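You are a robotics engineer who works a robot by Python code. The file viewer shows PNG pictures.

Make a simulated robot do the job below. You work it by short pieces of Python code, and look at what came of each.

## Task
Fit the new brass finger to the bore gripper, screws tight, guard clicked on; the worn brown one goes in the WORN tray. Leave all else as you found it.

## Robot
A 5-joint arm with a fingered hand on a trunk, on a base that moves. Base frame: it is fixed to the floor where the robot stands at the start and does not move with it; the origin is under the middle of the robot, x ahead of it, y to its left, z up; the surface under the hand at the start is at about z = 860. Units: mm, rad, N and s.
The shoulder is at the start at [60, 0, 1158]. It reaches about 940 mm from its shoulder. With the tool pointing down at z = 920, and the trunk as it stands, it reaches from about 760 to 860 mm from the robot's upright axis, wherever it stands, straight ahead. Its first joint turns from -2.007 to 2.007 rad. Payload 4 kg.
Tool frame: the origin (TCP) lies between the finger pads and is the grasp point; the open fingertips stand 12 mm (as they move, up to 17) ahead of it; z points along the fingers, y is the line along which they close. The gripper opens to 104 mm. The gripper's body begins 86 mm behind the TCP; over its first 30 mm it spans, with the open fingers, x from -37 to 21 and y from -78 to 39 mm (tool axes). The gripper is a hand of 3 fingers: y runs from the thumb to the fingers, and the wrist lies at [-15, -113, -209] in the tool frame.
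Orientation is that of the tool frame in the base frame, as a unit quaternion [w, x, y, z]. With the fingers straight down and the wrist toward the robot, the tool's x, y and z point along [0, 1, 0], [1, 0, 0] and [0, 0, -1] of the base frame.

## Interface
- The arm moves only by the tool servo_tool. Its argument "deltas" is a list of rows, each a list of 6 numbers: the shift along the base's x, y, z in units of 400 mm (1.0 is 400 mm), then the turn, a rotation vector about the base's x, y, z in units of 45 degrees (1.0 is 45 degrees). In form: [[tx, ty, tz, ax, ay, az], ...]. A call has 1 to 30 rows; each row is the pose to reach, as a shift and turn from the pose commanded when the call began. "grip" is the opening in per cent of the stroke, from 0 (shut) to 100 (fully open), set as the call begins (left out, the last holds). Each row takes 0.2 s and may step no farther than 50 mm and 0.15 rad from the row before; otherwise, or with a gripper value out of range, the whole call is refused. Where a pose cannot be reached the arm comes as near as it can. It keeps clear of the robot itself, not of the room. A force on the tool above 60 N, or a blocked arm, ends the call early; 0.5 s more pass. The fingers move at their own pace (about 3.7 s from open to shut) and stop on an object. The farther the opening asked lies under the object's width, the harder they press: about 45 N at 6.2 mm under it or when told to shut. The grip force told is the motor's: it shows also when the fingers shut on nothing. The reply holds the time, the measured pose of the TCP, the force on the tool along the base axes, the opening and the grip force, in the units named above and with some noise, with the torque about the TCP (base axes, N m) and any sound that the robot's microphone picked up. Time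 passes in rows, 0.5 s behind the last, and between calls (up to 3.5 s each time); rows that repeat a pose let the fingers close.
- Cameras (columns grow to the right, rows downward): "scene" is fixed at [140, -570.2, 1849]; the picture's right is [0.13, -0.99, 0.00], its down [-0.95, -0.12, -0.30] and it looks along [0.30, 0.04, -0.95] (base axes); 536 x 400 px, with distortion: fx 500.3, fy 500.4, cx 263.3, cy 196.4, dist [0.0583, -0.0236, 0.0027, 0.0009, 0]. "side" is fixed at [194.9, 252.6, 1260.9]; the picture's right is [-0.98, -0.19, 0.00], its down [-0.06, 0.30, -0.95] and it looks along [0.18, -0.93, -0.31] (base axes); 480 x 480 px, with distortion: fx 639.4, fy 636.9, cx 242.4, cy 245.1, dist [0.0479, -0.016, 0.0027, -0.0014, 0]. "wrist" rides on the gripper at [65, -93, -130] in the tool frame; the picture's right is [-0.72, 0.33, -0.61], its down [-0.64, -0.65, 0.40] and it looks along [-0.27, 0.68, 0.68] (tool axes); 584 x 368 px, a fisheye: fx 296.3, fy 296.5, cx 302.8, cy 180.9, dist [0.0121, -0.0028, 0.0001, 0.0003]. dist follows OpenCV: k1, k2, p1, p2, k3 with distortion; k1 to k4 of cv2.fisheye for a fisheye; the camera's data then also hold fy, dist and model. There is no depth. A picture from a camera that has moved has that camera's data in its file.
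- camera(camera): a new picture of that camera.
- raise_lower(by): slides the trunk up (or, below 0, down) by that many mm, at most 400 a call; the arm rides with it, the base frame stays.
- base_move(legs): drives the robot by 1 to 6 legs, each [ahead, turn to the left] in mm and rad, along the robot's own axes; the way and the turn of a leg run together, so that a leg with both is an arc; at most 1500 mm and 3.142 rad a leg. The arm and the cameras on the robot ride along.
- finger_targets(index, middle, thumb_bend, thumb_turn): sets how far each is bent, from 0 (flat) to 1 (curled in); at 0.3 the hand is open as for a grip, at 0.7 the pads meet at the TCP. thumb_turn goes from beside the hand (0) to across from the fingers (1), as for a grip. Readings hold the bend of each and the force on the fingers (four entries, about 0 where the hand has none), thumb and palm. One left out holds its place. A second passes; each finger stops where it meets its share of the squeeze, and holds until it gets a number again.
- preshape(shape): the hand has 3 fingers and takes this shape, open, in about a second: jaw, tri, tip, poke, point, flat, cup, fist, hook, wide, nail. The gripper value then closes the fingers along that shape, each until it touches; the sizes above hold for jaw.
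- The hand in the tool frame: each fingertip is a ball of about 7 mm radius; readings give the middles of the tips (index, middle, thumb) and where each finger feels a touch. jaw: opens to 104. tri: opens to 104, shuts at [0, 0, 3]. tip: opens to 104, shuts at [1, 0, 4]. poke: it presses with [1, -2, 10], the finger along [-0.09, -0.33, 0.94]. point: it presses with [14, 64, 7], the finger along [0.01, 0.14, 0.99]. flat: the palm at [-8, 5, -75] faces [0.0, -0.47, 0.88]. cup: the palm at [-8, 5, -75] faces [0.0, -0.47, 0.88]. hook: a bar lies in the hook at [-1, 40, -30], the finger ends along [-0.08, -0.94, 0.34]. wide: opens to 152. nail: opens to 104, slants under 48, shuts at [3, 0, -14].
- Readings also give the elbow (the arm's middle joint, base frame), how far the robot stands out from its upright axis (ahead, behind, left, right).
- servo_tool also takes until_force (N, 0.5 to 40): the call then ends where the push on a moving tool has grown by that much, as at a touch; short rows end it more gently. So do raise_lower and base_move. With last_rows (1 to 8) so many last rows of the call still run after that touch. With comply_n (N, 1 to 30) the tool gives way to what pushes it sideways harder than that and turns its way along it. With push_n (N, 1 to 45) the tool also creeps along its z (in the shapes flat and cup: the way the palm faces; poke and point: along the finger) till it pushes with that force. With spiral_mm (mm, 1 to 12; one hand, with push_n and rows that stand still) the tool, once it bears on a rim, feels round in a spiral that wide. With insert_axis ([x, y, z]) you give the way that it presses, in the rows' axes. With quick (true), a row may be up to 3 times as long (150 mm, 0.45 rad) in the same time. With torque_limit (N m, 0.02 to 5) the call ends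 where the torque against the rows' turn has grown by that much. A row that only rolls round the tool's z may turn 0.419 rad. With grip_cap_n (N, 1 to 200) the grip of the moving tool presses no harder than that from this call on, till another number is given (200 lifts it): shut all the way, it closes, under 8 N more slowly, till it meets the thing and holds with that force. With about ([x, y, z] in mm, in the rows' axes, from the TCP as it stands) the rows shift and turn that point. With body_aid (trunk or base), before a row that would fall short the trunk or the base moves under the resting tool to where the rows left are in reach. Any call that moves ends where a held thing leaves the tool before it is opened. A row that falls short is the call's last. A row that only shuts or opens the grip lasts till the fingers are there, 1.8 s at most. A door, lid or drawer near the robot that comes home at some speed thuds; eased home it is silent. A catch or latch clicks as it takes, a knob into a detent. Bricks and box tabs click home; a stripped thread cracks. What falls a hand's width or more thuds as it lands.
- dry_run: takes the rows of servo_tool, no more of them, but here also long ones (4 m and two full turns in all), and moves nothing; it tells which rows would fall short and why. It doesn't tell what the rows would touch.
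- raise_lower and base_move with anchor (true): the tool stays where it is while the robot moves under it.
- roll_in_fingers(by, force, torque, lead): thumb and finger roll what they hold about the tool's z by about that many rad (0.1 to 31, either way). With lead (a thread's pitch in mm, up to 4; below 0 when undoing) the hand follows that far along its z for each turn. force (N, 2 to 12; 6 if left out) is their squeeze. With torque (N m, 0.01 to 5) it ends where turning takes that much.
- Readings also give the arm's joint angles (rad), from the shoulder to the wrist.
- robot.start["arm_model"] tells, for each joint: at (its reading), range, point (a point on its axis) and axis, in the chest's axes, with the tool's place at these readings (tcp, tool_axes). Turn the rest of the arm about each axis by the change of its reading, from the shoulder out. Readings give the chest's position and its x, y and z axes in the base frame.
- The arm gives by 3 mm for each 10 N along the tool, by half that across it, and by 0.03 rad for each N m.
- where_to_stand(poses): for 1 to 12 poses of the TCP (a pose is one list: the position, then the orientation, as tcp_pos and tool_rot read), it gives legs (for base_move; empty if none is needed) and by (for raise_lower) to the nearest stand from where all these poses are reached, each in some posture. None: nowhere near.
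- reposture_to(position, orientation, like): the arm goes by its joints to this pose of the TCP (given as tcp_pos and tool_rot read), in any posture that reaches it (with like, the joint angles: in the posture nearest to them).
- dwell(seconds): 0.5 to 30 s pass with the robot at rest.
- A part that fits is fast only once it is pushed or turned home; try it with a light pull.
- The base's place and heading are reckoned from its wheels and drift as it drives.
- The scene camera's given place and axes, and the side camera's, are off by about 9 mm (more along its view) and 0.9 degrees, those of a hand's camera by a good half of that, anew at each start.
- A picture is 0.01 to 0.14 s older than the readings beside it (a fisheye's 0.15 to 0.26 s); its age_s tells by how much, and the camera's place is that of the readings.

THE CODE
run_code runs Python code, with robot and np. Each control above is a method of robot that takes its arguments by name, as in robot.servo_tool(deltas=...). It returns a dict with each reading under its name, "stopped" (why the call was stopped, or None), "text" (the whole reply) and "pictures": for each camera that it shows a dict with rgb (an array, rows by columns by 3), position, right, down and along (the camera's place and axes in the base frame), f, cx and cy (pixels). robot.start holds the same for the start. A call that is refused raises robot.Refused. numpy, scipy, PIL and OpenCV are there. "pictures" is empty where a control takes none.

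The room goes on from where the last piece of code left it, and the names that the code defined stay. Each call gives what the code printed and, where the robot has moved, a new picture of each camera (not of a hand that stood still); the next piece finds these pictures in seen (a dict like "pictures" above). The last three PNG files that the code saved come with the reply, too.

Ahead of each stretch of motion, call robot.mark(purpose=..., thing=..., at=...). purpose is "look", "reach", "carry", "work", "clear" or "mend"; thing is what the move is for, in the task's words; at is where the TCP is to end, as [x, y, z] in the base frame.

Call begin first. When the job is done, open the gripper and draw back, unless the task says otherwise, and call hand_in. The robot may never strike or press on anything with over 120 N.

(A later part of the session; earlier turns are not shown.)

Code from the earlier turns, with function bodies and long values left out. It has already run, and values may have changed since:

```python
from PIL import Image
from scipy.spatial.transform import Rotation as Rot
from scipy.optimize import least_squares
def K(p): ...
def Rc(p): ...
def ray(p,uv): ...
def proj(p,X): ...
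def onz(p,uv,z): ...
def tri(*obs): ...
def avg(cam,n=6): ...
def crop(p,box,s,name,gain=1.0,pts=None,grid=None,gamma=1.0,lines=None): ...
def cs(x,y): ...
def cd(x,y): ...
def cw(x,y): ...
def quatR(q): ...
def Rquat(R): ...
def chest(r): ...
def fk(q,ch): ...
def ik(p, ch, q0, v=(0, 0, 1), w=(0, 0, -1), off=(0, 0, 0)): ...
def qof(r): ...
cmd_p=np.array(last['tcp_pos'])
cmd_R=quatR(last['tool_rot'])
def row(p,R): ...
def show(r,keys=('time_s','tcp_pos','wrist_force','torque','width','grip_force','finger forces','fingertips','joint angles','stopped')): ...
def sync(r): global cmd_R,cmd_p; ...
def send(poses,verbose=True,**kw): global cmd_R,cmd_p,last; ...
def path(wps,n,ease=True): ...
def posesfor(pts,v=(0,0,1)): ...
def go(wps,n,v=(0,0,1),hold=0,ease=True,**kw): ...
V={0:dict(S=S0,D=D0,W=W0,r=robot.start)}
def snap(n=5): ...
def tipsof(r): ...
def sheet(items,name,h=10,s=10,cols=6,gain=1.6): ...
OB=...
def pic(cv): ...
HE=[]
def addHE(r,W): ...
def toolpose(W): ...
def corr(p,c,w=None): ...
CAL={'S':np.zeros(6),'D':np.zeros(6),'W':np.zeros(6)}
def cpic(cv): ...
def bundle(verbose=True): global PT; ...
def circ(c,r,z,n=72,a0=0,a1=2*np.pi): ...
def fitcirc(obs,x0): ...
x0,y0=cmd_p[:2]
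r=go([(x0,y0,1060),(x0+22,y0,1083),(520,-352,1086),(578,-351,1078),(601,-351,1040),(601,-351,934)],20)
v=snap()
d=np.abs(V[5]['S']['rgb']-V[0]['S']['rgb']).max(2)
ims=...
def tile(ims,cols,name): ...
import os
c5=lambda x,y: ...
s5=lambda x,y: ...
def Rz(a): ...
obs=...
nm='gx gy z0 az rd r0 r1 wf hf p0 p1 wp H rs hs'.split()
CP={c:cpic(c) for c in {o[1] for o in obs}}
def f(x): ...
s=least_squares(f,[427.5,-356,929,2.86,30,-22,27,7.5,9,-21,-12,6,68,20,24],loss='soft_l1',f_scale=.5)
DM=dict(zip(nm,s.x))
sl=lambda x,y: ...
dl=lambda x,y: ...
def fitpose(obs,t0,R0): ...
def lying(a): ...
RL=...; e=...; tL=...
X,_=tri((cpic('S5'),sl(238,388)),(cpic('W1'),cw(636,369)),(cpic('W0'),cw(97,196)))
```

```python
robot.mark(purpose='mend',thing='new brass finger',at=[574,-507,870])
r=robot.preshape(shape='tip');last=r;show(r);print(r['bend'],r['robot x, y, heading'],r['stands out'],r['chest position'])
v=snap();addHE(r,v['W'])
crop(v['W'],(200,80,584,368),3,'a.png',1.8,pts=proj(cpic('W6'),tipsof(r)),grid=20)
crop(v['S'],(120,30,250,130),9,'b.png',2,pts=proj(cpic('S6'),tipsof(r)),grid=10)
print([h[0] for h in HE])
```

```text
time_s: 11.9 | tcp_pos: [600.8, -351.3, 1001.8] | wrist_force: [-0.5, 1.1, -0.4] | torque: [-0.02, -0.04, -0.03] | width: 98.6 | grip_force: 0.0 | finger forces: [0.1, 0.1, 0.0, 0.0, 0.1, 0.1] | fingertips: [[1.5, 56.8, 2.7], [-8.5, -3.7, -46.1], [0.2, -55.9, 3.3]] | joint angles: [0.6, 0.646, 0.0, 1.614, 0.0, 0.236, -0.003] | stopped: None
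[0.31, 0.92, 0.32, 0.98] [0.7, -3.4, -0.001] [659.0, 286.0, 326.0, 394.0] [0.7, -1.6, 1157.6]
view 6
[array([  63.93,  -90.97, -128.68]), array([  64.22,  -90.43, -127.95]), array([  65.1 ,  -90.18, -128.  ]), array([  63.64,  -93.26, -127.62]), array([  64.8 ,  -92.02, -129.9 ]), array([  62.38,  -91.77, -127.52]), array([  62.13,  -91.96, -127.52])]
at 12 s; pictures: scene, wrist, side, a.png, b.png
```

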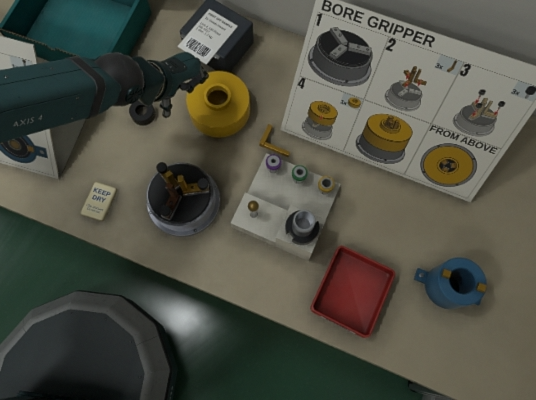

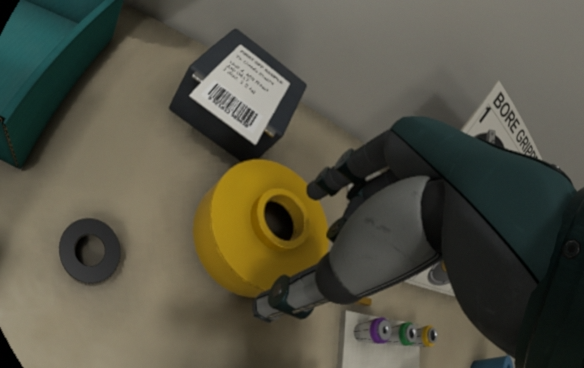

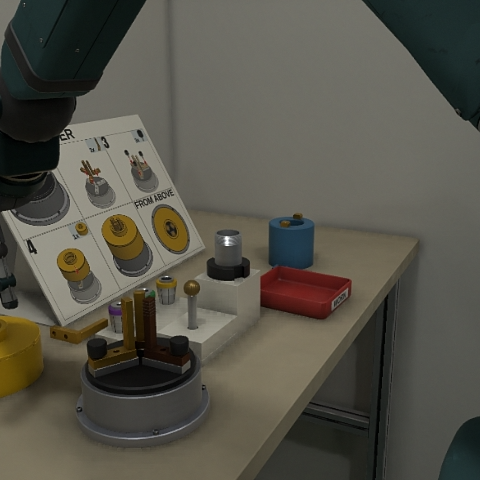

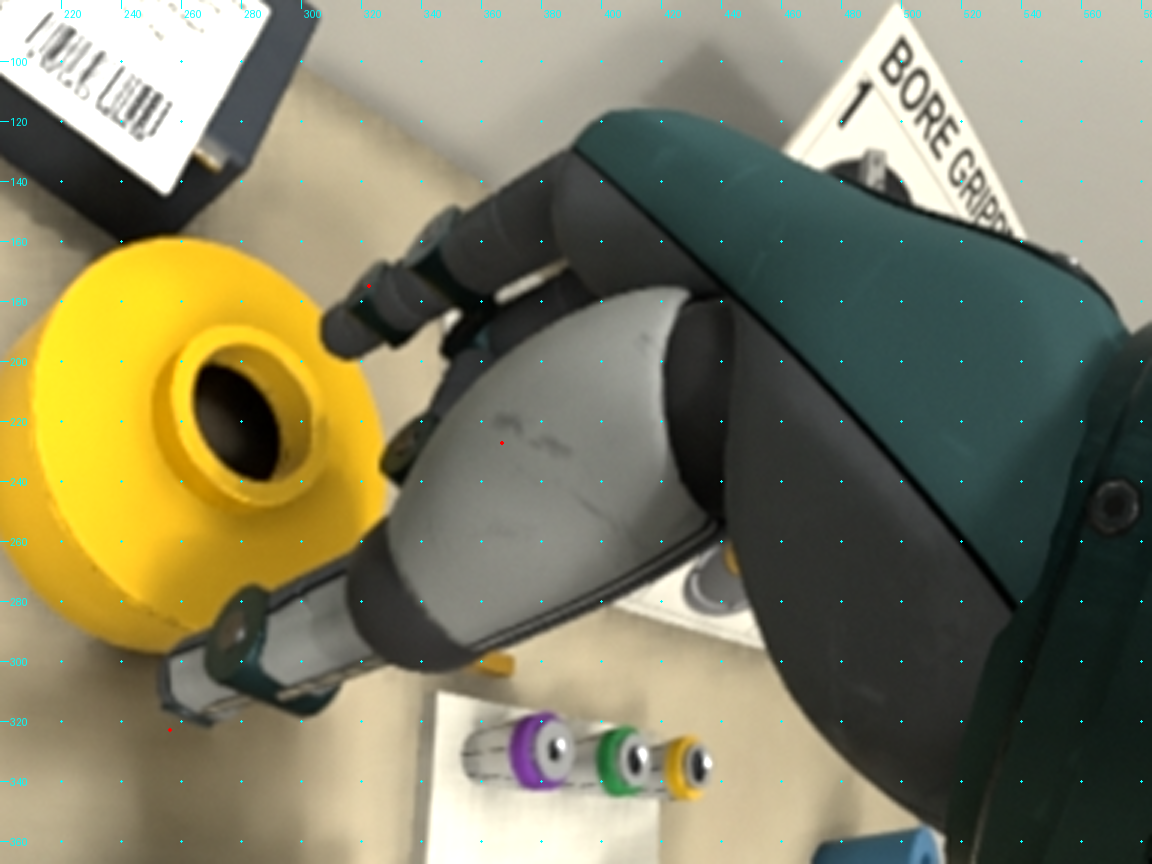

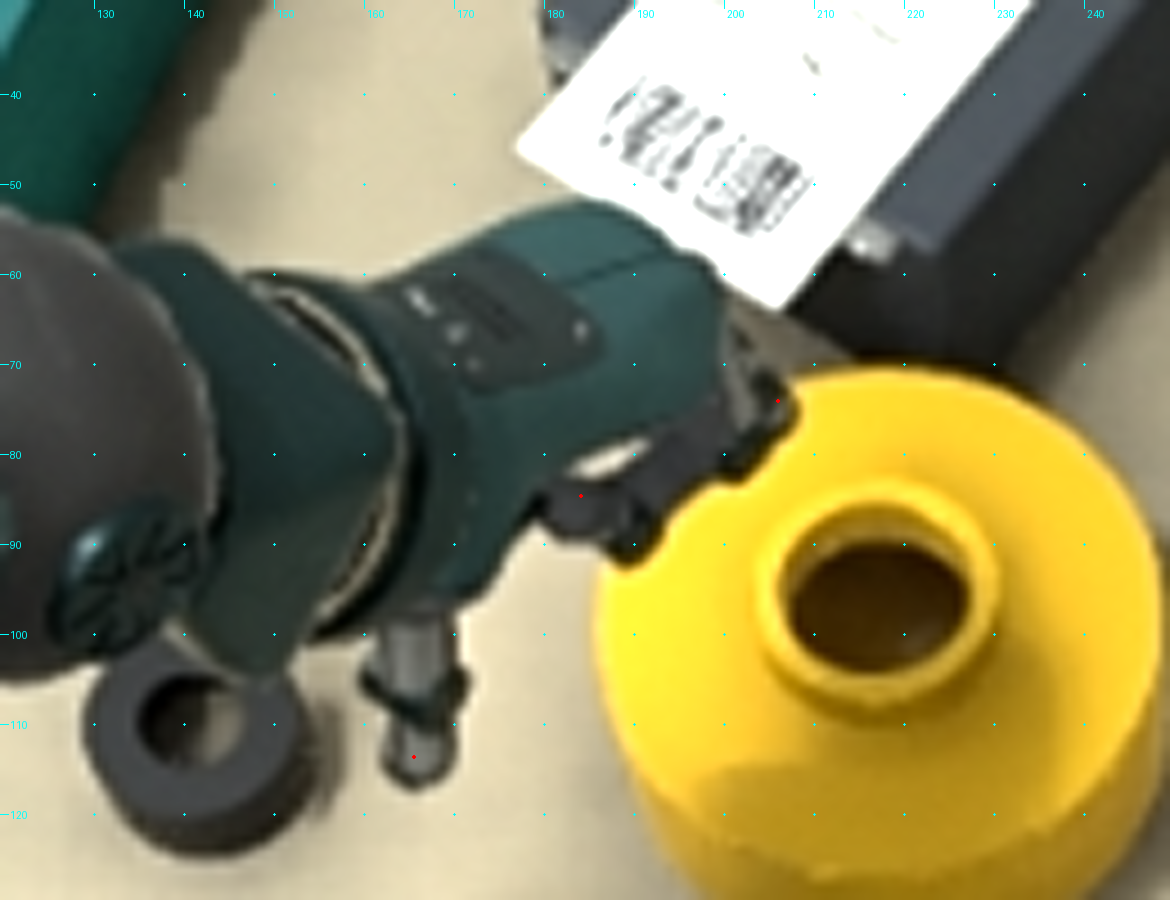

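```python
def vlean(g): # tool-frame vector that points down when the hand leans left by g (deg); below 0: right
    g=np.radians(g); return np.array([np.sin(g),0,np.cos(g)])
def az(v): return float(np.degrees(np.arctan2(v[1],v[0])))
def golean(wps,n,g1,g0=None,hold=0,dry=False,frac=1.0,**kw):
    if g0 is None:
        d=cmd_R.T@[0,0,-1.]; g0=np.degrees(np.arctan2(d[0],d[2]))
    q=qof(last);ch=chest(last);ps=[]
    for i,p in enumerate(path(wps,n)):
        t=min(1,(i+1)/n/frac);t=0.5*t+0.5*(0.5-0.5*np.cos(np.pi*t))
        q,e=ik(p,ch,q,vlean(g0+(g1-g0)*t));assert e<.5,(p,e);ps.append((p,fk(q,ch)[1]))
    if dry: return ps,q
    return send(ps+[ps[-1]]*hold,**kw)
ctr=tL+RL@np.array([-16,0,14.0])
q,e=ik(ctr,chest(last),qof(last),vlean(7.5),off=(0.7,0,3.7));p,R=fk(q,chest(last));print(q,p,az(R[:,1]),az(RL[:,0]))
robot.mark(purpose='mend',thing='new brass finger',at=list(p))
r=golean([(585,-440,985),(p[0],p[1]+4,940),(p[0],p[1],893)],15,7.5,hold=1,grip=18,grip_cap_n=8)
v=snap();addHE(r,v['W']);print(toolpose(v['W'])[0],cmd_p)
def fing_lines(t,R):
    D=DM;L=[]
    for (a,b,w,z0,z1) in[(D['r0'],D['r1'],D['wf'],0,D['hf']),(D['p0'],D['p1'],D['wp'],D['hf'],D['H'])]:
        c=[(a,-w),(b,-w),(b,w),(a,w),(a,-w)]
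        for z in(z0,z1): L.append([(x,y,z) for x,y in c])
        for x,y in c[:4]: L.append([(x,y,z0),(x,y,z1)])
    return [t+np.array(l)@R.T for l in L]
def look3(k,X,h=(45,35,60),lines=(),pts=None,gain=1.7,name='a.png',size=640,cams='DSW'):
    ims=[]
    for c,hh in zip('DSW',h):
        if c not in cams: continue
        p=cpic(c+str(k));u,w=proj(p,X).round().astype(int);H_,W_=p['rgb'].shape[:2]
        u=int(np.clip(u,hh,W_-hh));w=int(np.clip(w,hh,H_-hh))
        ims.append(crop(p,(u-hh,w-hh,u+hh,w+hh),size//(2*hh),'/tmp/t.png',gain,grid=10,lines=[proj(p,l) for l in lines],pts=None if pts is None else proj(p,pts)))
    tile(ims,2,name)
look3(7,ctr+[0,0,15],pts=np.r_[tipsof(r)[[0,2]],np.concatenate(fing_lines(tL,RL))])
```

```text
[ 0.79  1.08  1.21  0.19 -0.22] [ 573.37 -509.61  868.6 ] -35.490125351393424 -16.099396230458872
time_s: 15.3 | tcp_pos: [573.5, -510.8, 891.5] | wrist_force: [0.0, 0.1, -0.5] | torque: [-0.04, 0.0, -0.02] | width: 20.3 | grip_force: 0.0 | finger forces: [0.1, 0.0, 0.0, 0.0, 0.0, 0.0] | fingertips: [[0.0, 15.8, 3.5], [-8.5, -4.0, -47.2], [0.1, -17.1, 2.5]] | joint angles: [0.792, 1.038, 0.0, 1.222, 0.0, 0.22, -0.216] | stopped: None
   >> joints allow a turn about the tool's z of: [0.0, 0.0]
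view 7
[ 572.76 -510.92  892.22] [ 573.37 -509.61  893.  ]
at 15 s; pictures: scene, wrist, side, t.png, a.png
```

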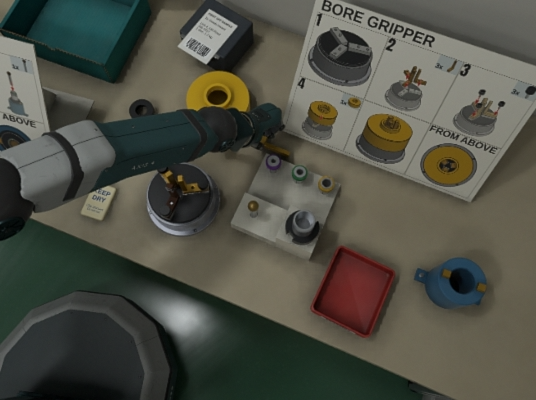

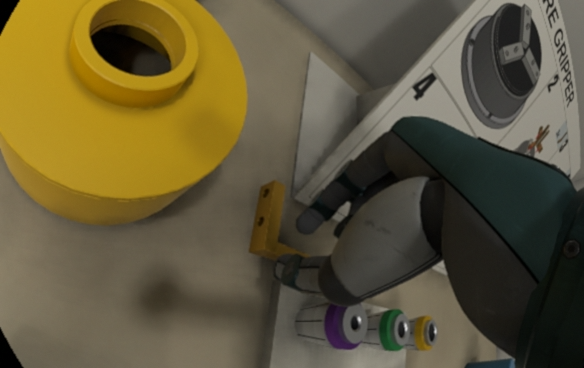

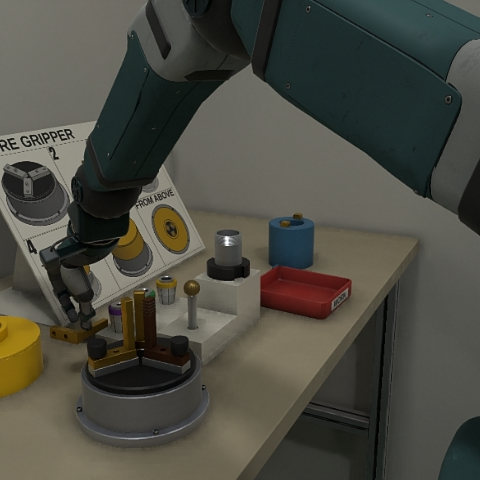

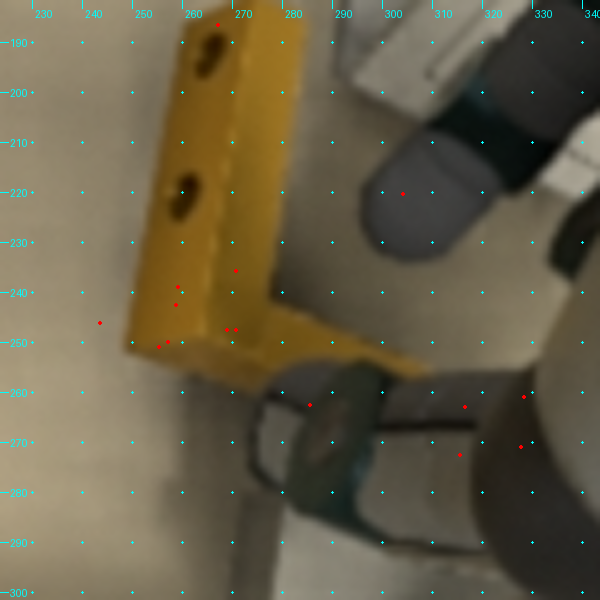

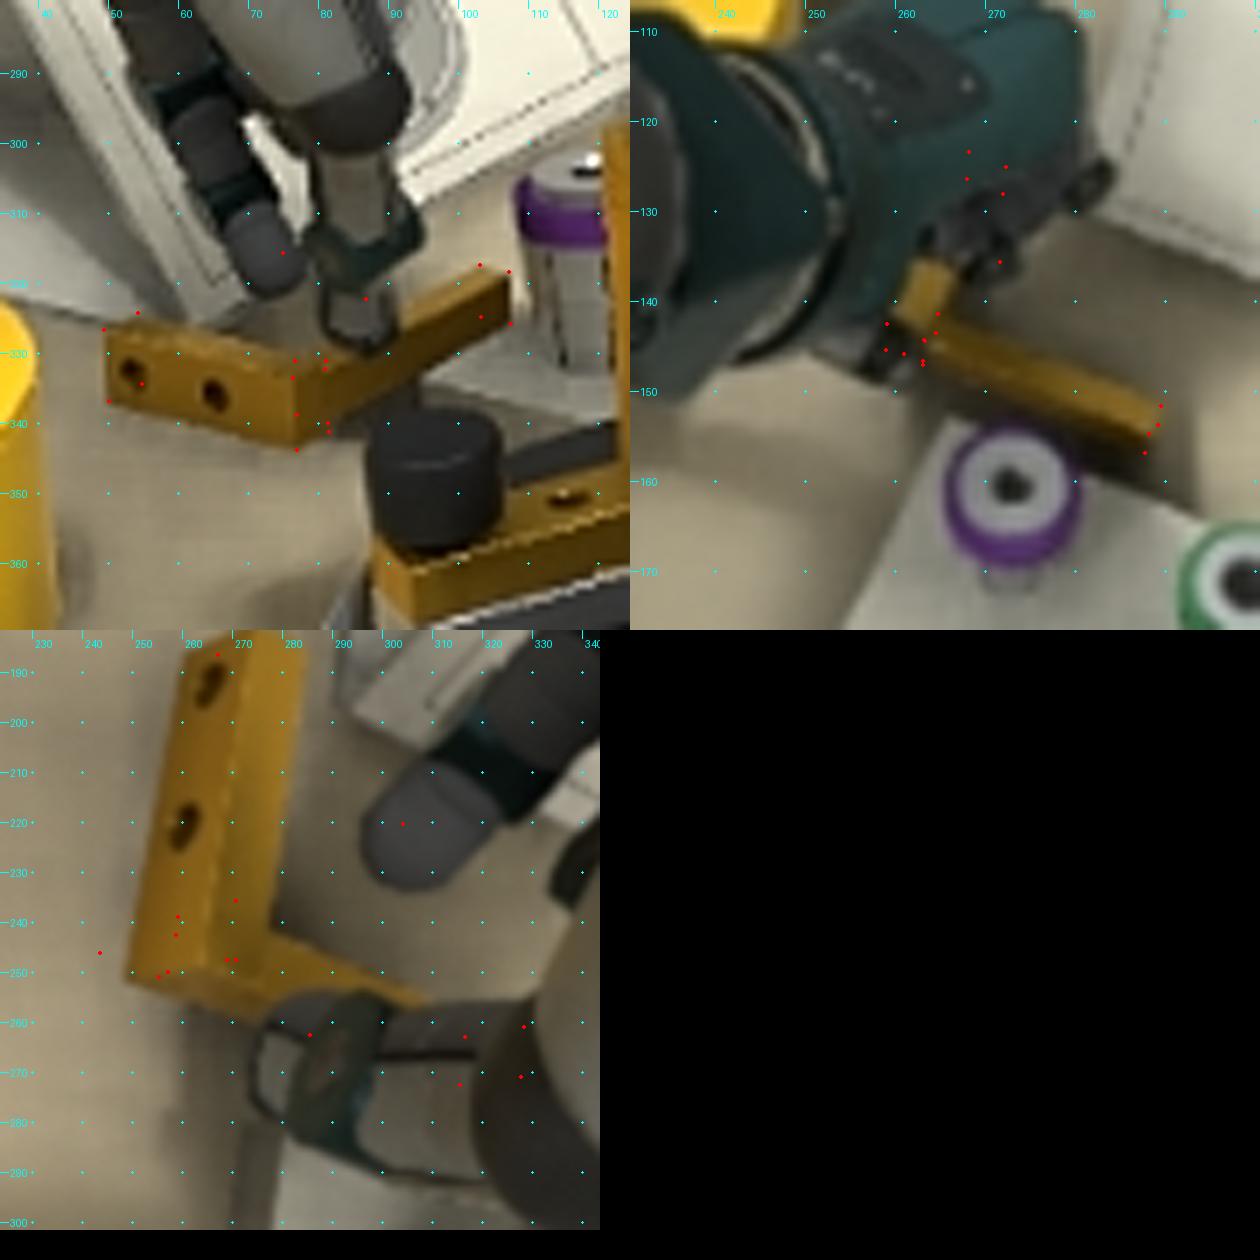

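```python
OB['Lh2']={'D5':dl(806,328),'W7':(260.4,220.8)}
OB['Lh1']={'D5':dl(720,305),'W7':(265.4,192.6)}
OB['stc']={'S5':sl(238,388),'W1':cw(636,369),'W0':cw(97,196),'W6':(345,310)}
cand=[('h1','W2'),('h2','W2'),('ntop','W2'),('ring','W2'),('boxc','W2'),('bolt1','W2'),('bolt2','W2'),('f2','W2'),('cardTR','W2'),
('h1','W3'),('h2','W3'),('ntop','W3'),('ring','W3'),('boxc','W3'),('bolt1','W3'),('bolt2','W3'),('f2','W3'),('cardTR','W3'),
('ring','W6'),('label','W6'),('purple','W6'),('green','W6'),('yellow','W6'),('purple','W7'),('green','W7'),('yellow','W7'),('cardBL','W7')]
it=[(n+' '+c,pic(c),proj(cpic(c),PT[n])) for n,c in cand]+[('stc',pic('W6'),(345,310)),('Lh2',pic('W7'),OB['Lh2']['W7']),('Lh1',pic('W7'),OB['Lh1']['W7'])]
sheet(it,'a.png',h=13,s=8)
tc=[('W2',0),('W2',1),('W3',0),('W7',0),('D2',0),('D2',2),('D3',2),('D7',0),('D7',2),('S5',0),('S5',1),('S5',2),('S6',2),('D6',2),('D1',0),('D1',1),('D1',2),('S1',2),('D0',0),('D0',1),('D0',2),('W0',0),('W0',1)]
def tipw(k,i):
    p,R=toolpose(V[k]['W']);return p+R@np.array(V[k]['r']['fingertips'][i])
it2=[(f'{c} {i}',pic(c),proj(cpic(c),tipw(int(c[1:]),i))) for c,i in tc]
sheet(it2,'b.png',h=13,s=8,gain=2.2)
```

```text
at 15 s; pictures: a.png, b.png
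```

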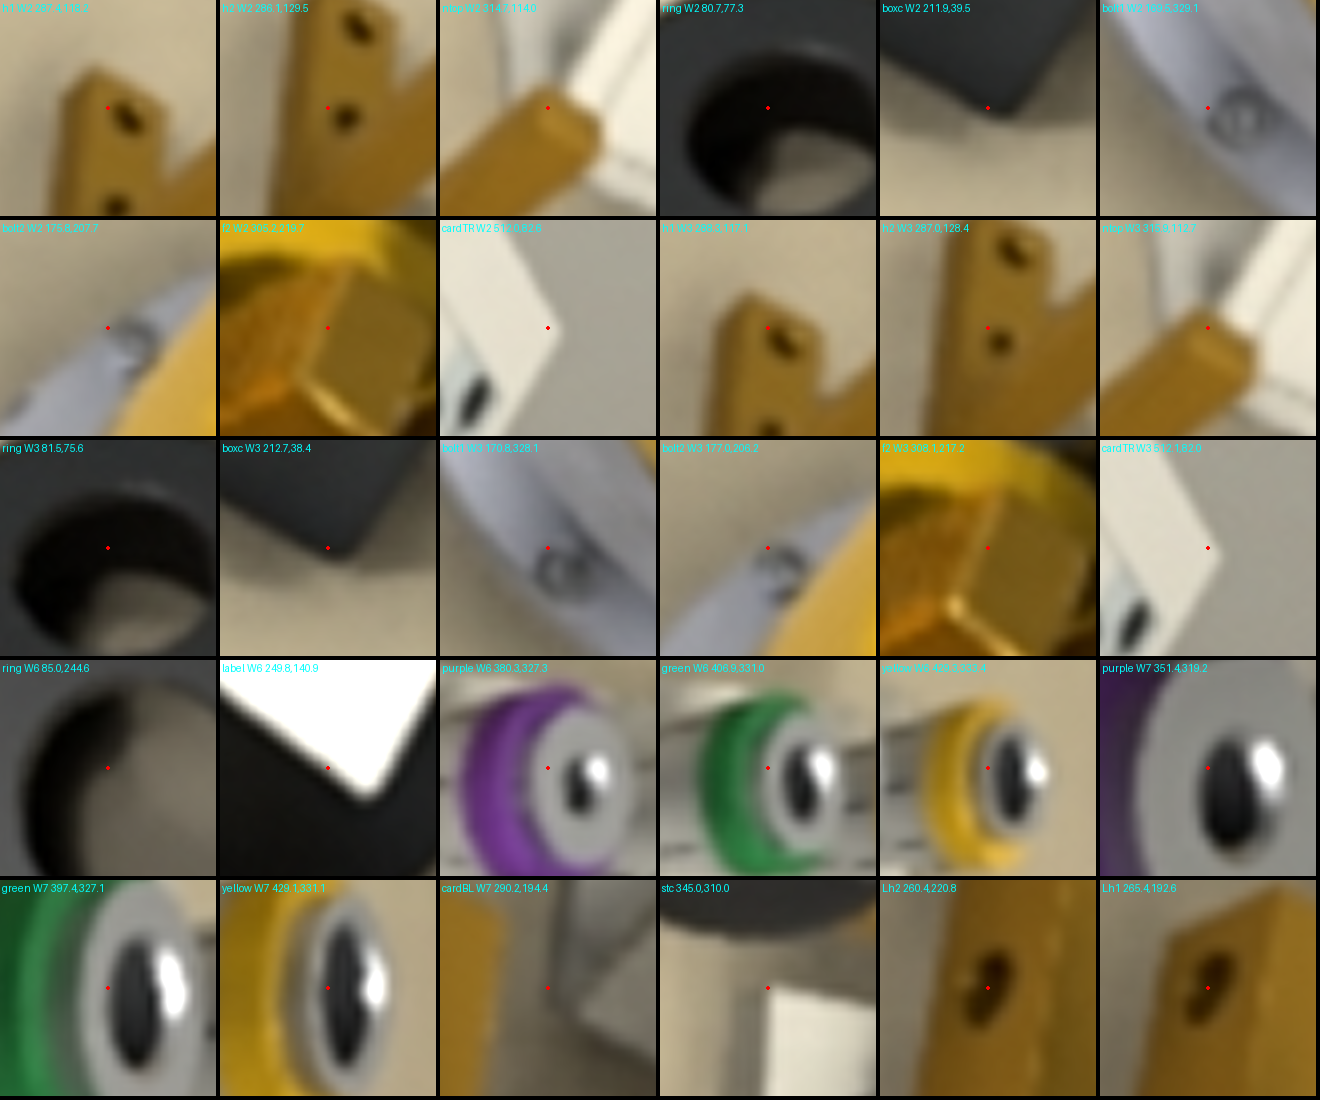

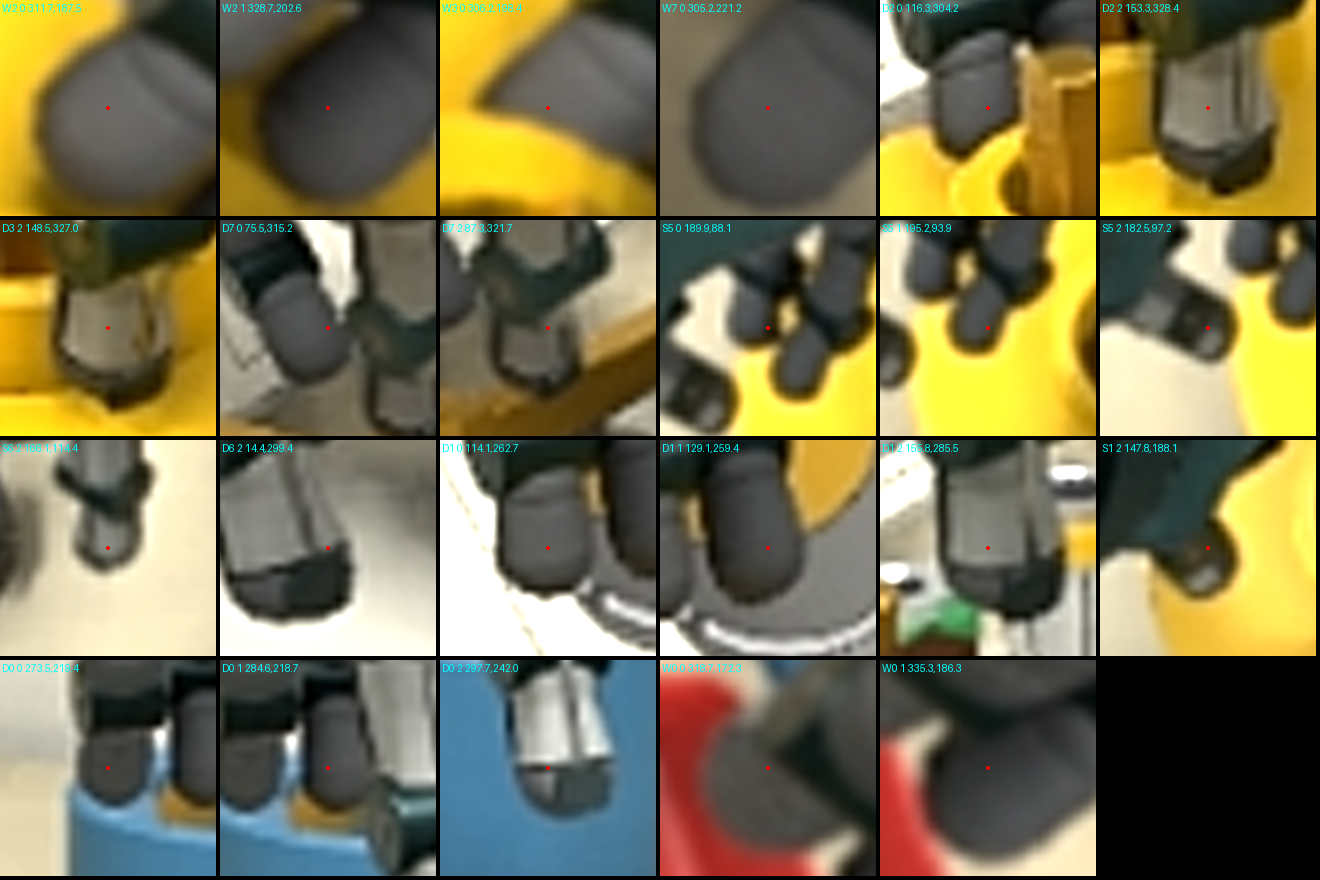

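```python
def pick(it,i,xy,s=8,h=13,cols=6):
    sz=(2*h+1)*s; cx=(i%cols)*(sz+4)+sz/2; cy=(i//cols)*(sz+4)+sz/2
    return tuple(np.array(it[i][2])+(np.array(xy)-[cx,cy])/s)
xy=[(127,117),(346,119),(568,118),(789,133),(1003,122),(1240,119),(131,345),(368,341),(564,330),(782,342),(1000,343),(1223,342),(118,575),(339,565),(564,572),(780,573),(1020,570),(1223,555),None,(367,804),(581,784),(803,784),(1014,778),(1233,791),(139,1002),(346,995),(577,1016)]
for i,(n,c) in enumerate(cand):
    if xy[i]: OB[n][c]=pick(it,i,xy[i])
xy2={0:(114,126),1:(335,131),3:(774,122),4:(978,108),5:(1213,125),6:(111,350),7:(309,346),8:(536,357),9:(756,322),10:(976,326),11:(1207,332),12:(108,540),13:(291,566),14:(545,550),15:(753,558),17:(1206,566),18:(114,771),19:(338,775),20:(566,773),21:(776,780),22:(999,796)}
TIPOB={tc[i]:pick(it2,i,x) for i,x in xy2.items()}
MOVING={1:8.,2:2.}
DW={}
def cpic(cv):
    p=pic(cv)
    if cv[0]=='W': 
        d=DW.get(int(cv[1:]))
        if d is not None:
            Rw=Rot.from_rotvec(d[3:]/1000).as_matrix();c=toolpose(p)[0];return corr(p,CAL['W'],(Rw,c-Rw@c+d[:3]))
    return corr(p,CAL[cv[0]])
def bundle(verbose=True):
    global PT,ZT
    names=list(OB); X0=[tri(*[(cpic(c),uv) for c,uv in OB[n].items()])[0] for n in names]
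    cvs=sorted({c for o in OB.values() for c in o}|{c for c,_ in TIPOB})
    ks=sorted({int(c[1:]) for c in cvs if c[0]=='W'}|{int(c[1:]) for c,_ in TIPOB})
    TP={k:toolpose(V[k]['W']) for k in ks}
    byc={c:[(j,OB[n][c]) for j,n in enumerate(names) if c in OB[n]] for c in cvs}
    def f(x,lab=False):
        CAL.update(S=x[:6],D=x[6:12],W=x[12:18]);zt=x[18]
        for j,k in enumerate(ks): DW[k]=x[19+6*j:25+6*j]
        X=x[19+6*len(ks):].reshape(-1,3)
        C={c:cpic(c) for c in cvs};res=[];L=[]
        for c,o in byc.items():
            if not o: continue
            e=(proj(C[c],X[[j for j,_ in o]]).reshape(-1,2)-np.array([u for _,u in o]));res+=list(e.ravel()/0.35)
            if lab: L+=[(names[j],c,ee) for (j,_),ee in zip(o,e)]
        for (c,i),uv in TIPOB.items():
            k=int(c[1:]);p,R=TP[k];e=proj(C[c],p+DW[k][:3]+Rot.from_rotvec(DW[k][3:]/1000).as_matrix()@R@np.array(V[k]['r']['fingertips'][i]))-uv
            res+=list(e/{'W':1.5,'D':1.,'S':.7}[c[0]]/(3 if k==1 else 1));L.append((i,c,e))
        res+=list(x[:6]/[6,6,9,10,10,10])+list(x[6:12]/[6,6,9,10,10,10])+list(x[12:18]/[3,3,5,6,6,6])
        for k in ks: res+=list(DW[k]/np.array([.6,.6,.6,2,2,2])/MOVING.get(k,1))
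        Z=lambda n:X[names.index(n)][2]
        res+=[(Z('boxc')-zt)/1,(Z('h1')-9.7-zt)/.4,(Z('h2')-9.7-zt)/.4,(Z('ntop')-67.6-zt)/.5,(Z('Lh1')-8.2-zt)/.4,(Z('Lh2')-8.2-zt)/.4,(Z('purple')-Z('yellow'))/.3,(Z('purple')-Z('green'))/.3,(Z('bolt1')-Z('bolt2'))/.3,(Z('cardBL')-Z('cardBR'))/.5,(zt-860)/4]
        return L if lab else np.array(res)
    s=least_squares(f,np.r_[CAL['S'],CAL['D'],CAL['W'],859,np.ravel([DW.get(k,np.zeros(6)) for k in ks]),np.ravel(X0)],loss='soft_l1',f_scale=2)
    x=s.x;L=f(x,True);PT=dict(zip(names,x[19+6*len(ks):].reshape(-1,3)));ZT=x[18]
    if verbose:
        print(CAL,s.cost,ZT);print(DW)
        for n in names: print(n,PT[n],end='; ')
        print([(a,b,e.round(1).tolist()) for a,b,e in L if np.abs(e).max()>0.8])
bundle()
for k in V:
    print(k,'reading-cam',np.array(V[k]['r']['tcp_pos'])-toolpose(V[k]['W'])[0],'fk-cam',fk(qof(V[k]['r']),chest(V[k]['r']))[0]-toolpose(V[k]['W'])[0])
```

```text
{'S': array([-9.8 , -6.34, -2.88, -4.49, -0.85,  3.92]), 'D': array([-0.79, -1.35,  0.64, -3.67, -3.3 ,  0.39]), 'W': array([-0.02, -2.56, -2.76, -1.07,  9.18, -1.38])} 47.2749677011724 860.3112145677437
{0: array([-0.42, -0.02, -0.44, -0.38,  1.66,  1.17]), 1: array([-2.03, -1.74,  1.06, -1.88,  5.54, -2.8 ]), 2: array([-0.55,  0.51,  0.63,  1.09,  0.64, -1.37]), 3: array([ 0.16, -0.96,  0.15, -0.84, -1.02,  0.28]), 5: array([-0.19,  0.09, -0.08, -0.01, -0.03,  0.07]), 6: array([ 0.7 ,  0.32, -0.64,  2.32, -0.53,  0.42]), 7: array([-0.07,  0.2 ,  0.86,  0.12, -0.09, -1.37])}
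ball [ 409.55 -507.15  952.18]; h1 [ 602.86 -487.95  869.95]; h2 [ 584.35 -479.56  869.81]; ntop [ 568.93 -472.44  927.87]; f1 [ 430.67 -370.7   998.84]; f2 [ 437.24 -349.12  998.21]; fw [ 414.24 -354.51  997.98]; cardBL [ 612.27 -537.03  864.77]; cardBR [ 501.33 -943.02  864.77]; cardTR [ 638.64 -962.44 1125.79]; purple [ 522.3  -532.37  908.74]; green [ 505.59 -587.84  908.75]; yellow [ 489.22 -643.75  908.85]; ring [ 612.08 -236.1   883.7 ]; boxc [ 730.48 -400.37  861.56]; label [ 709.45 -367.3   933.16]; bolt1 [ 392.19 -296.46  874.72]; bolt2 [ 488.54 -322.69  874.59]; Lh2 [ 590.56 -501.6   868.53]; Lh1 [ 610.45 -507.21  868.61]; stc [ 553.44 -513.55  869.3 ]; [(0, 'W7', [-0.4, 1.0]), (0, 'D2', [0.5, 1.6]), (2, 'D3', [-0.7, -1.1]), (0, 'D7', [0.8, -0.7]), (2, 'D7', [0.1, -2.0]), (2, 'S5', [-0.9, -0.9]), (2, 'S6', [-1.1, 0.4]), (2, 'D6', [0.9, 0.5]), (0, 'D1', [1.5, -0.3]), (1, 'D1', [3.2, -1.4]), (2, 'S1', [-0.3, -1.2]), (0, 'W0', [-0.8, 0.6]), (1, 'W0', [-1.0, -1.4])]
0 reading-cam [-0.79  0.47 -0.34] fk-cam [-0.31 -2.14 -0.  ]
1 reading-cam [-1.41  0.45  0.27] fk-cam [ 0.66 -1.4   0.34]
2 reading-cam [-1.85  0.06  0.23] fk-cam [ 0.35 -1.26  0.43]
3 reading-cam [ 1.56 -1.22  0.74] fk-cam [ 1.04 -1.7  -0.35]
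4 reading-cam [-0.39 -1.11 -1.62] fk-cam [ 0.14 -2.22 -2.08]
5 reading-cam [0.76 0.96 0.7 ] fk-cam [ 1.74 -0.66 -1.09]
6 reading-cam [1.07 1.09 0.68] fk-cam [ 1.78 -1.02 -0.87]
7 reading-cam [ 0.74  0.12 -0.72] fk-cam [ 1.41 -0.65  0.02]
at 15 s; pictures: none, as the robot has not moved
```

```python
HE0=list(HE)
def addHE(*a): pass
obs=[o for o in obs if o[1]!='W1']+[(2,c,OB['f2'][c],'(p0+p1)/2,0,H') for c in('W2','W3')]
CP={c:cpic(c) for c in {o[1] for o in obs}}
s=least_squares(f,list(DM.values()),loss='soft_l1',f_scale=.5)
DM=dict(zip(nm,s.x));print({k:round(float(v),2) for k,v in DM.items()},np.degrees(DM['az']),np.std(s.fun))
tL,RL,e=fitpose([('D5',dl(806,328),'0,0,0'),('D5',dl(720,305),'rs,0,0'),('D5',dl(690,260),'r1,wf,0'),('D5',dl(693,335),'r1,-wf,0'),('D5',dl(893,387),'r0,-wf,0'),('D5',dl(1118,203),'p0,wp,H'),('D5',dl(1119,250),'p0,-wp,H'),('D5',dl(1088,192),'p1,wp,H'),
 ('S5',sl(257,124),'r1,wf,0'),('S5',sl(294,142),'r1,wf,hf'),('S5',sl(174,318),'r0,-wf,0'),('S5',sl(452,377),'p1,wp,H'),('S5',sl(435,422),'p0,-wp,H'),('W7',OB['Lh2']['W7'],'0,0,0'),('W7',OB['Lh1']['W7'],'rs,0,0'),('W7',(248,252),'r0,-wf,0')],tL,RL)
print(tL,az(RL[:,0]),e)
ctr=tL+RL@np.array([-15.8,0,13.8]);ctr[2]=868.3
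q,e=ik(ctr,chest(last),qof(last),vlean(7.5),off=(0.4,-0.4,3.4));p,R=fk(q,chest(last))
def truetool(k):
    p,R=toolpose(V[k]['W']);d=DW.get(k,np.zeros(6));return p+d[:3],Rot.from_rotvec(d[3:]/1000).as_matrix()@R
off=cmd_p-truetool(7)[0];print(p,off)
robot.mark(purpose='mend',thing='new brass finger',at=list(p))
r=golean([p+off],5,7.5,hold=1)
v=snap();print(truetool(8)[0]);print((tipsof(r)-tL)@RL)
look3(8,ctr+[0,0,10],pts=np.r_[tipsof(r)[[0,2]],np.concatenate(fing_lines(tL,RL))])
```

```text
{'gx': 427.57, 'gy': -358.36, 'z0': 931.57, 'az': 2.89, 'rd': 28.95, 'r0': -19.83, 'r1': 28.59, 'wf': 7.75, 'hf': 9.54, 'p0': -19.46, 'p1': -11.74, 'wp': 5.9, 'H': 66.73, 'rs': 20.84, 'hs': 25.97} 165.33153956585068 0.2863615241685734
[ 590.62 -502.02  868.21] -15.6671688414429 [ 0.4  0.1  0.4  0.2 -0.1  0.1  0.1  0.1  0.1  0.1 -0.3 -0.6 -0.2  0.5 -0.5 -0.1 -0.2  0.4 -0.2  0.1  0.   0.8 -0.3  0.3 -0.3  0.5  0.2 -0.   0.3 -0.3  0.
 -0.2]
[ 572.04 -511.23  871.72] [ 0.68  1.11 -0.08]
time_s: 16.6 | tcp_pos: [574.2, -511.7, 872.0] | wrist_force: [-0.1, 0.1, 2.1] | torque: [0.02, -0.01, 0.0] | width: 20.4 | grip_force: 0.0 | finger forces: [0.9, 0.0, 0.0, 0.0, 1.6, 0.0] | fingertips: [[0.0, 15.8, 3.5], [-8.5, -4.0, -47.2], [0.1, -17.1, 2.5]] | joint angles: [0.792, 1.08, 0.0, 1.206, 0.0, 0.192, -0.216] | stopped: None
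   >> touch: [[2.4, 17.5, 12.3], -, [4.6, -19.9, 12.0]]
   >> joints allow a turn about the tool's z of: [0.0, 0.0]
view 8
[ 573.06 -510.29  873.22]
[[  1.52   1.05  19.55]
 [-17.43  52.31  12.58]
 [-29.33   1.77   8.1 ]]
at 17 s; pictures: scene, wrist, side, t.png, a.png
```

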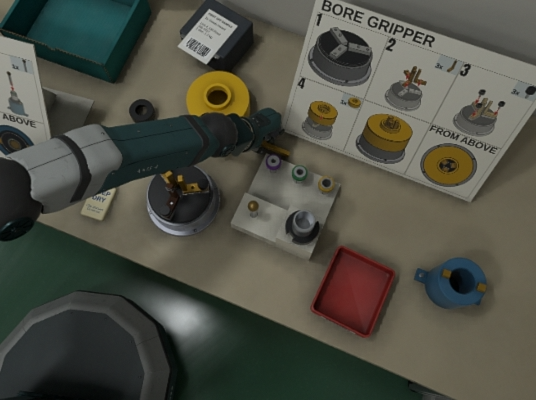

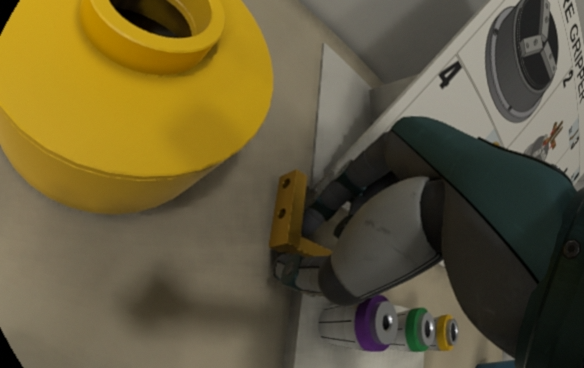

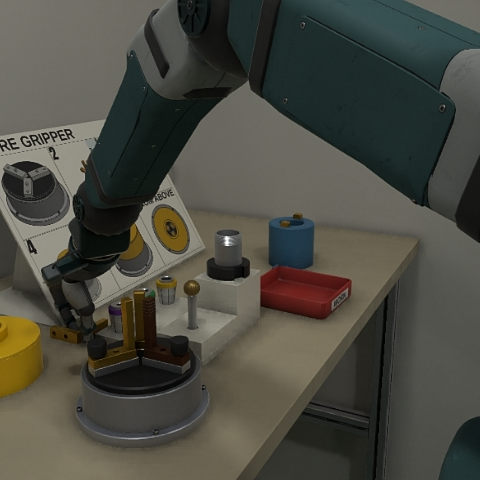

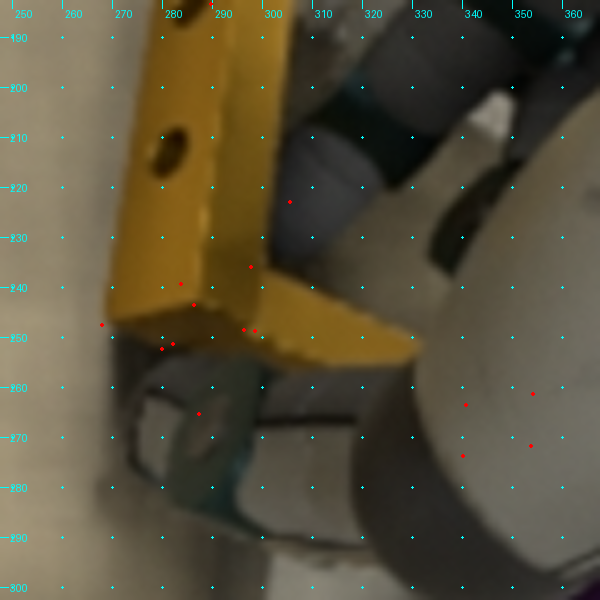

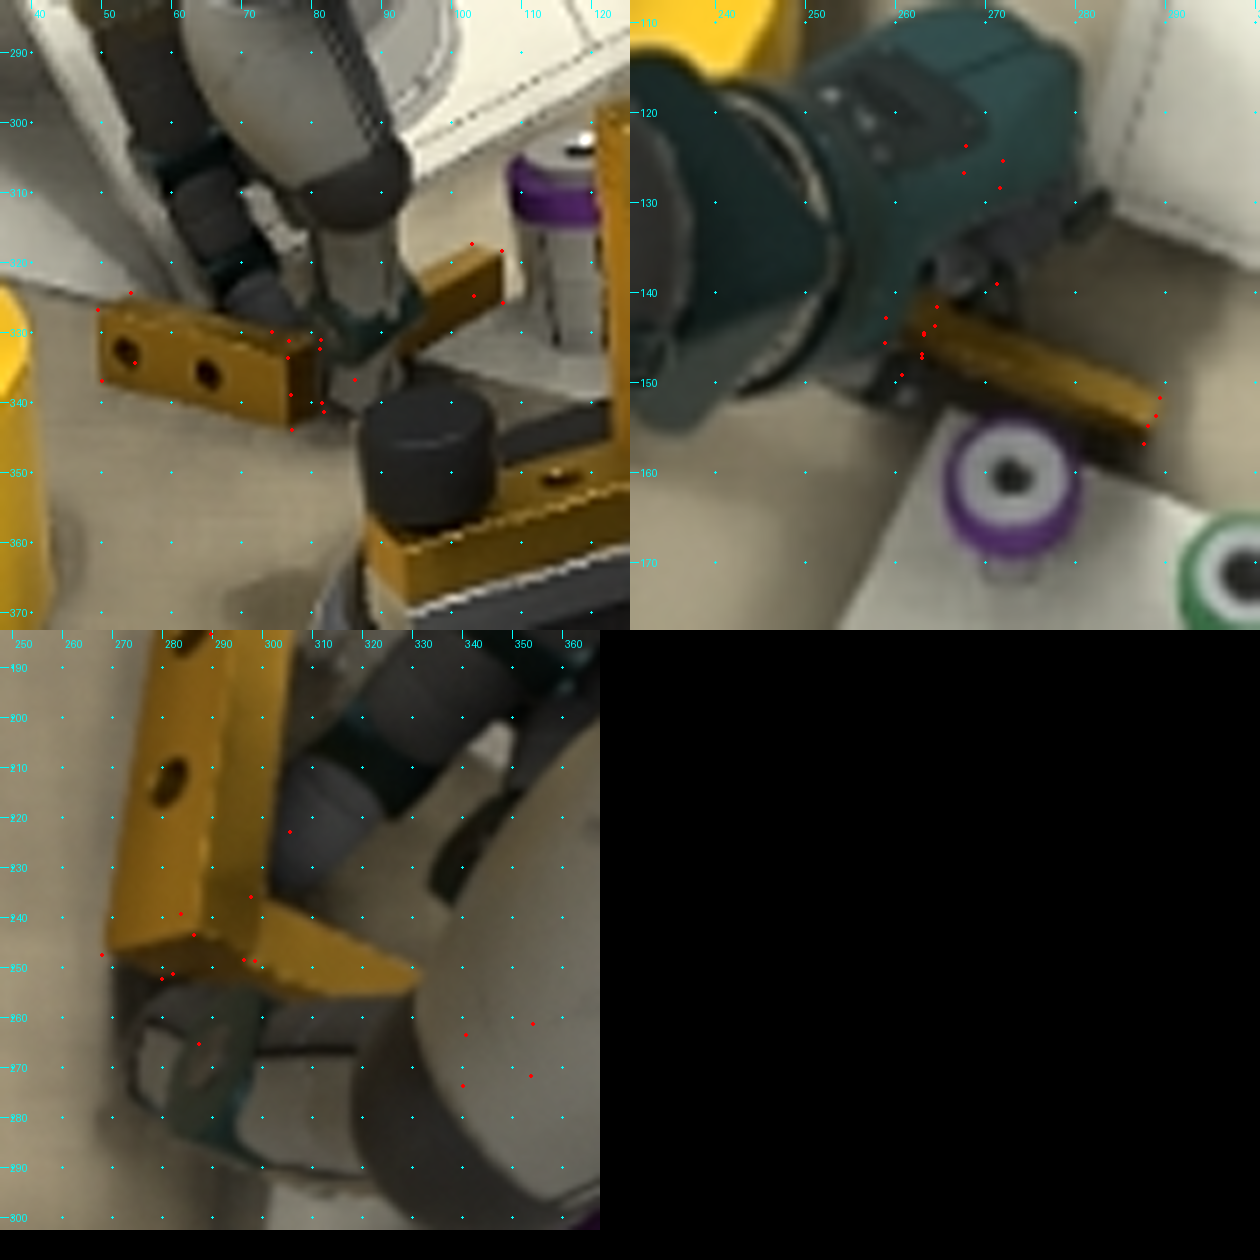

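```python
_crop=crop
def crop(p,box,s,name,*a,**k):
    if name=='/tmp/t.png': name='/tmp/t.bmp'
    return _crop(p,box,s,name,*a,**k)
r=golean([cmd_p+[0,0,0.3]-0.8*RL[:,2]],1,7.5,hold=4,grip=0,grip_cap_n=8)
v=snap(2)
if r['finger forces'][0]>3 and r['finger forces'][4]>3:
    r=golean([cmd_p+[0,0,22]],4,7.5,hold=1)
    v=snap()
look3(max(V),cmd_p)
```

```text
time_s: 18.1 | tcp_pos: [573.5, -510.4, 871.8] | wrist_force: [1.1, -0.6, 2.2] | torque: [-0.03, -0.04, -0.04] | width: 7.7 | grip_force: 8.0 | finger forces: [11.2, 0.0, 0.0, 0.0, 7.0, 0.0] | fingertips: [[-0.2, 9.4, 3.8], [-8.0, -3.4, -50.2], [-0.1, -10.9, 2.7]] | joint angles: [0.792, 1.077, 0.0, 1.211, 0.0, 0.19, -0.216] | stopped: None
   >> mean force: [0.39, -0.49, 2.97]
   >> touch: [[1.9, 7.3, 5.7], -, [1.9, -5.8, 2.1]]
   >> joints allow a turn about the tool's z of: [0.0, 0.0]
view 9
time_s: 19.5 | tcp_pos: [572.3, -509.3, 893.1] | wrist_force: [-0.2, -0.1, -0.9] | torque: [0.01, 0.0, -0.02] | width: 6.0 | grip_force: 7.9 | finger forces: [7.5, 0.1, 0.1, 0.0, 6.3, 0.0] | fingertips: [[-0.2, 9.4, 3.8], [-8.1, -3.0, -58.2], [-0.1, -10.9, 2.7]] | joint angles: [0.791, 1.035, 0.0, 1.225, 0.0, 0.218, -0.216] | stopped: None
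   >> touch: [[1.5, 6.8, 3.2], -, [2.0, -5.5, 3.2]]
   >> joints allow a turn about the tool's z of: [0.0, 0.0]
view 10
at 20 s; pictures: scene, wrist, side, a.png
```

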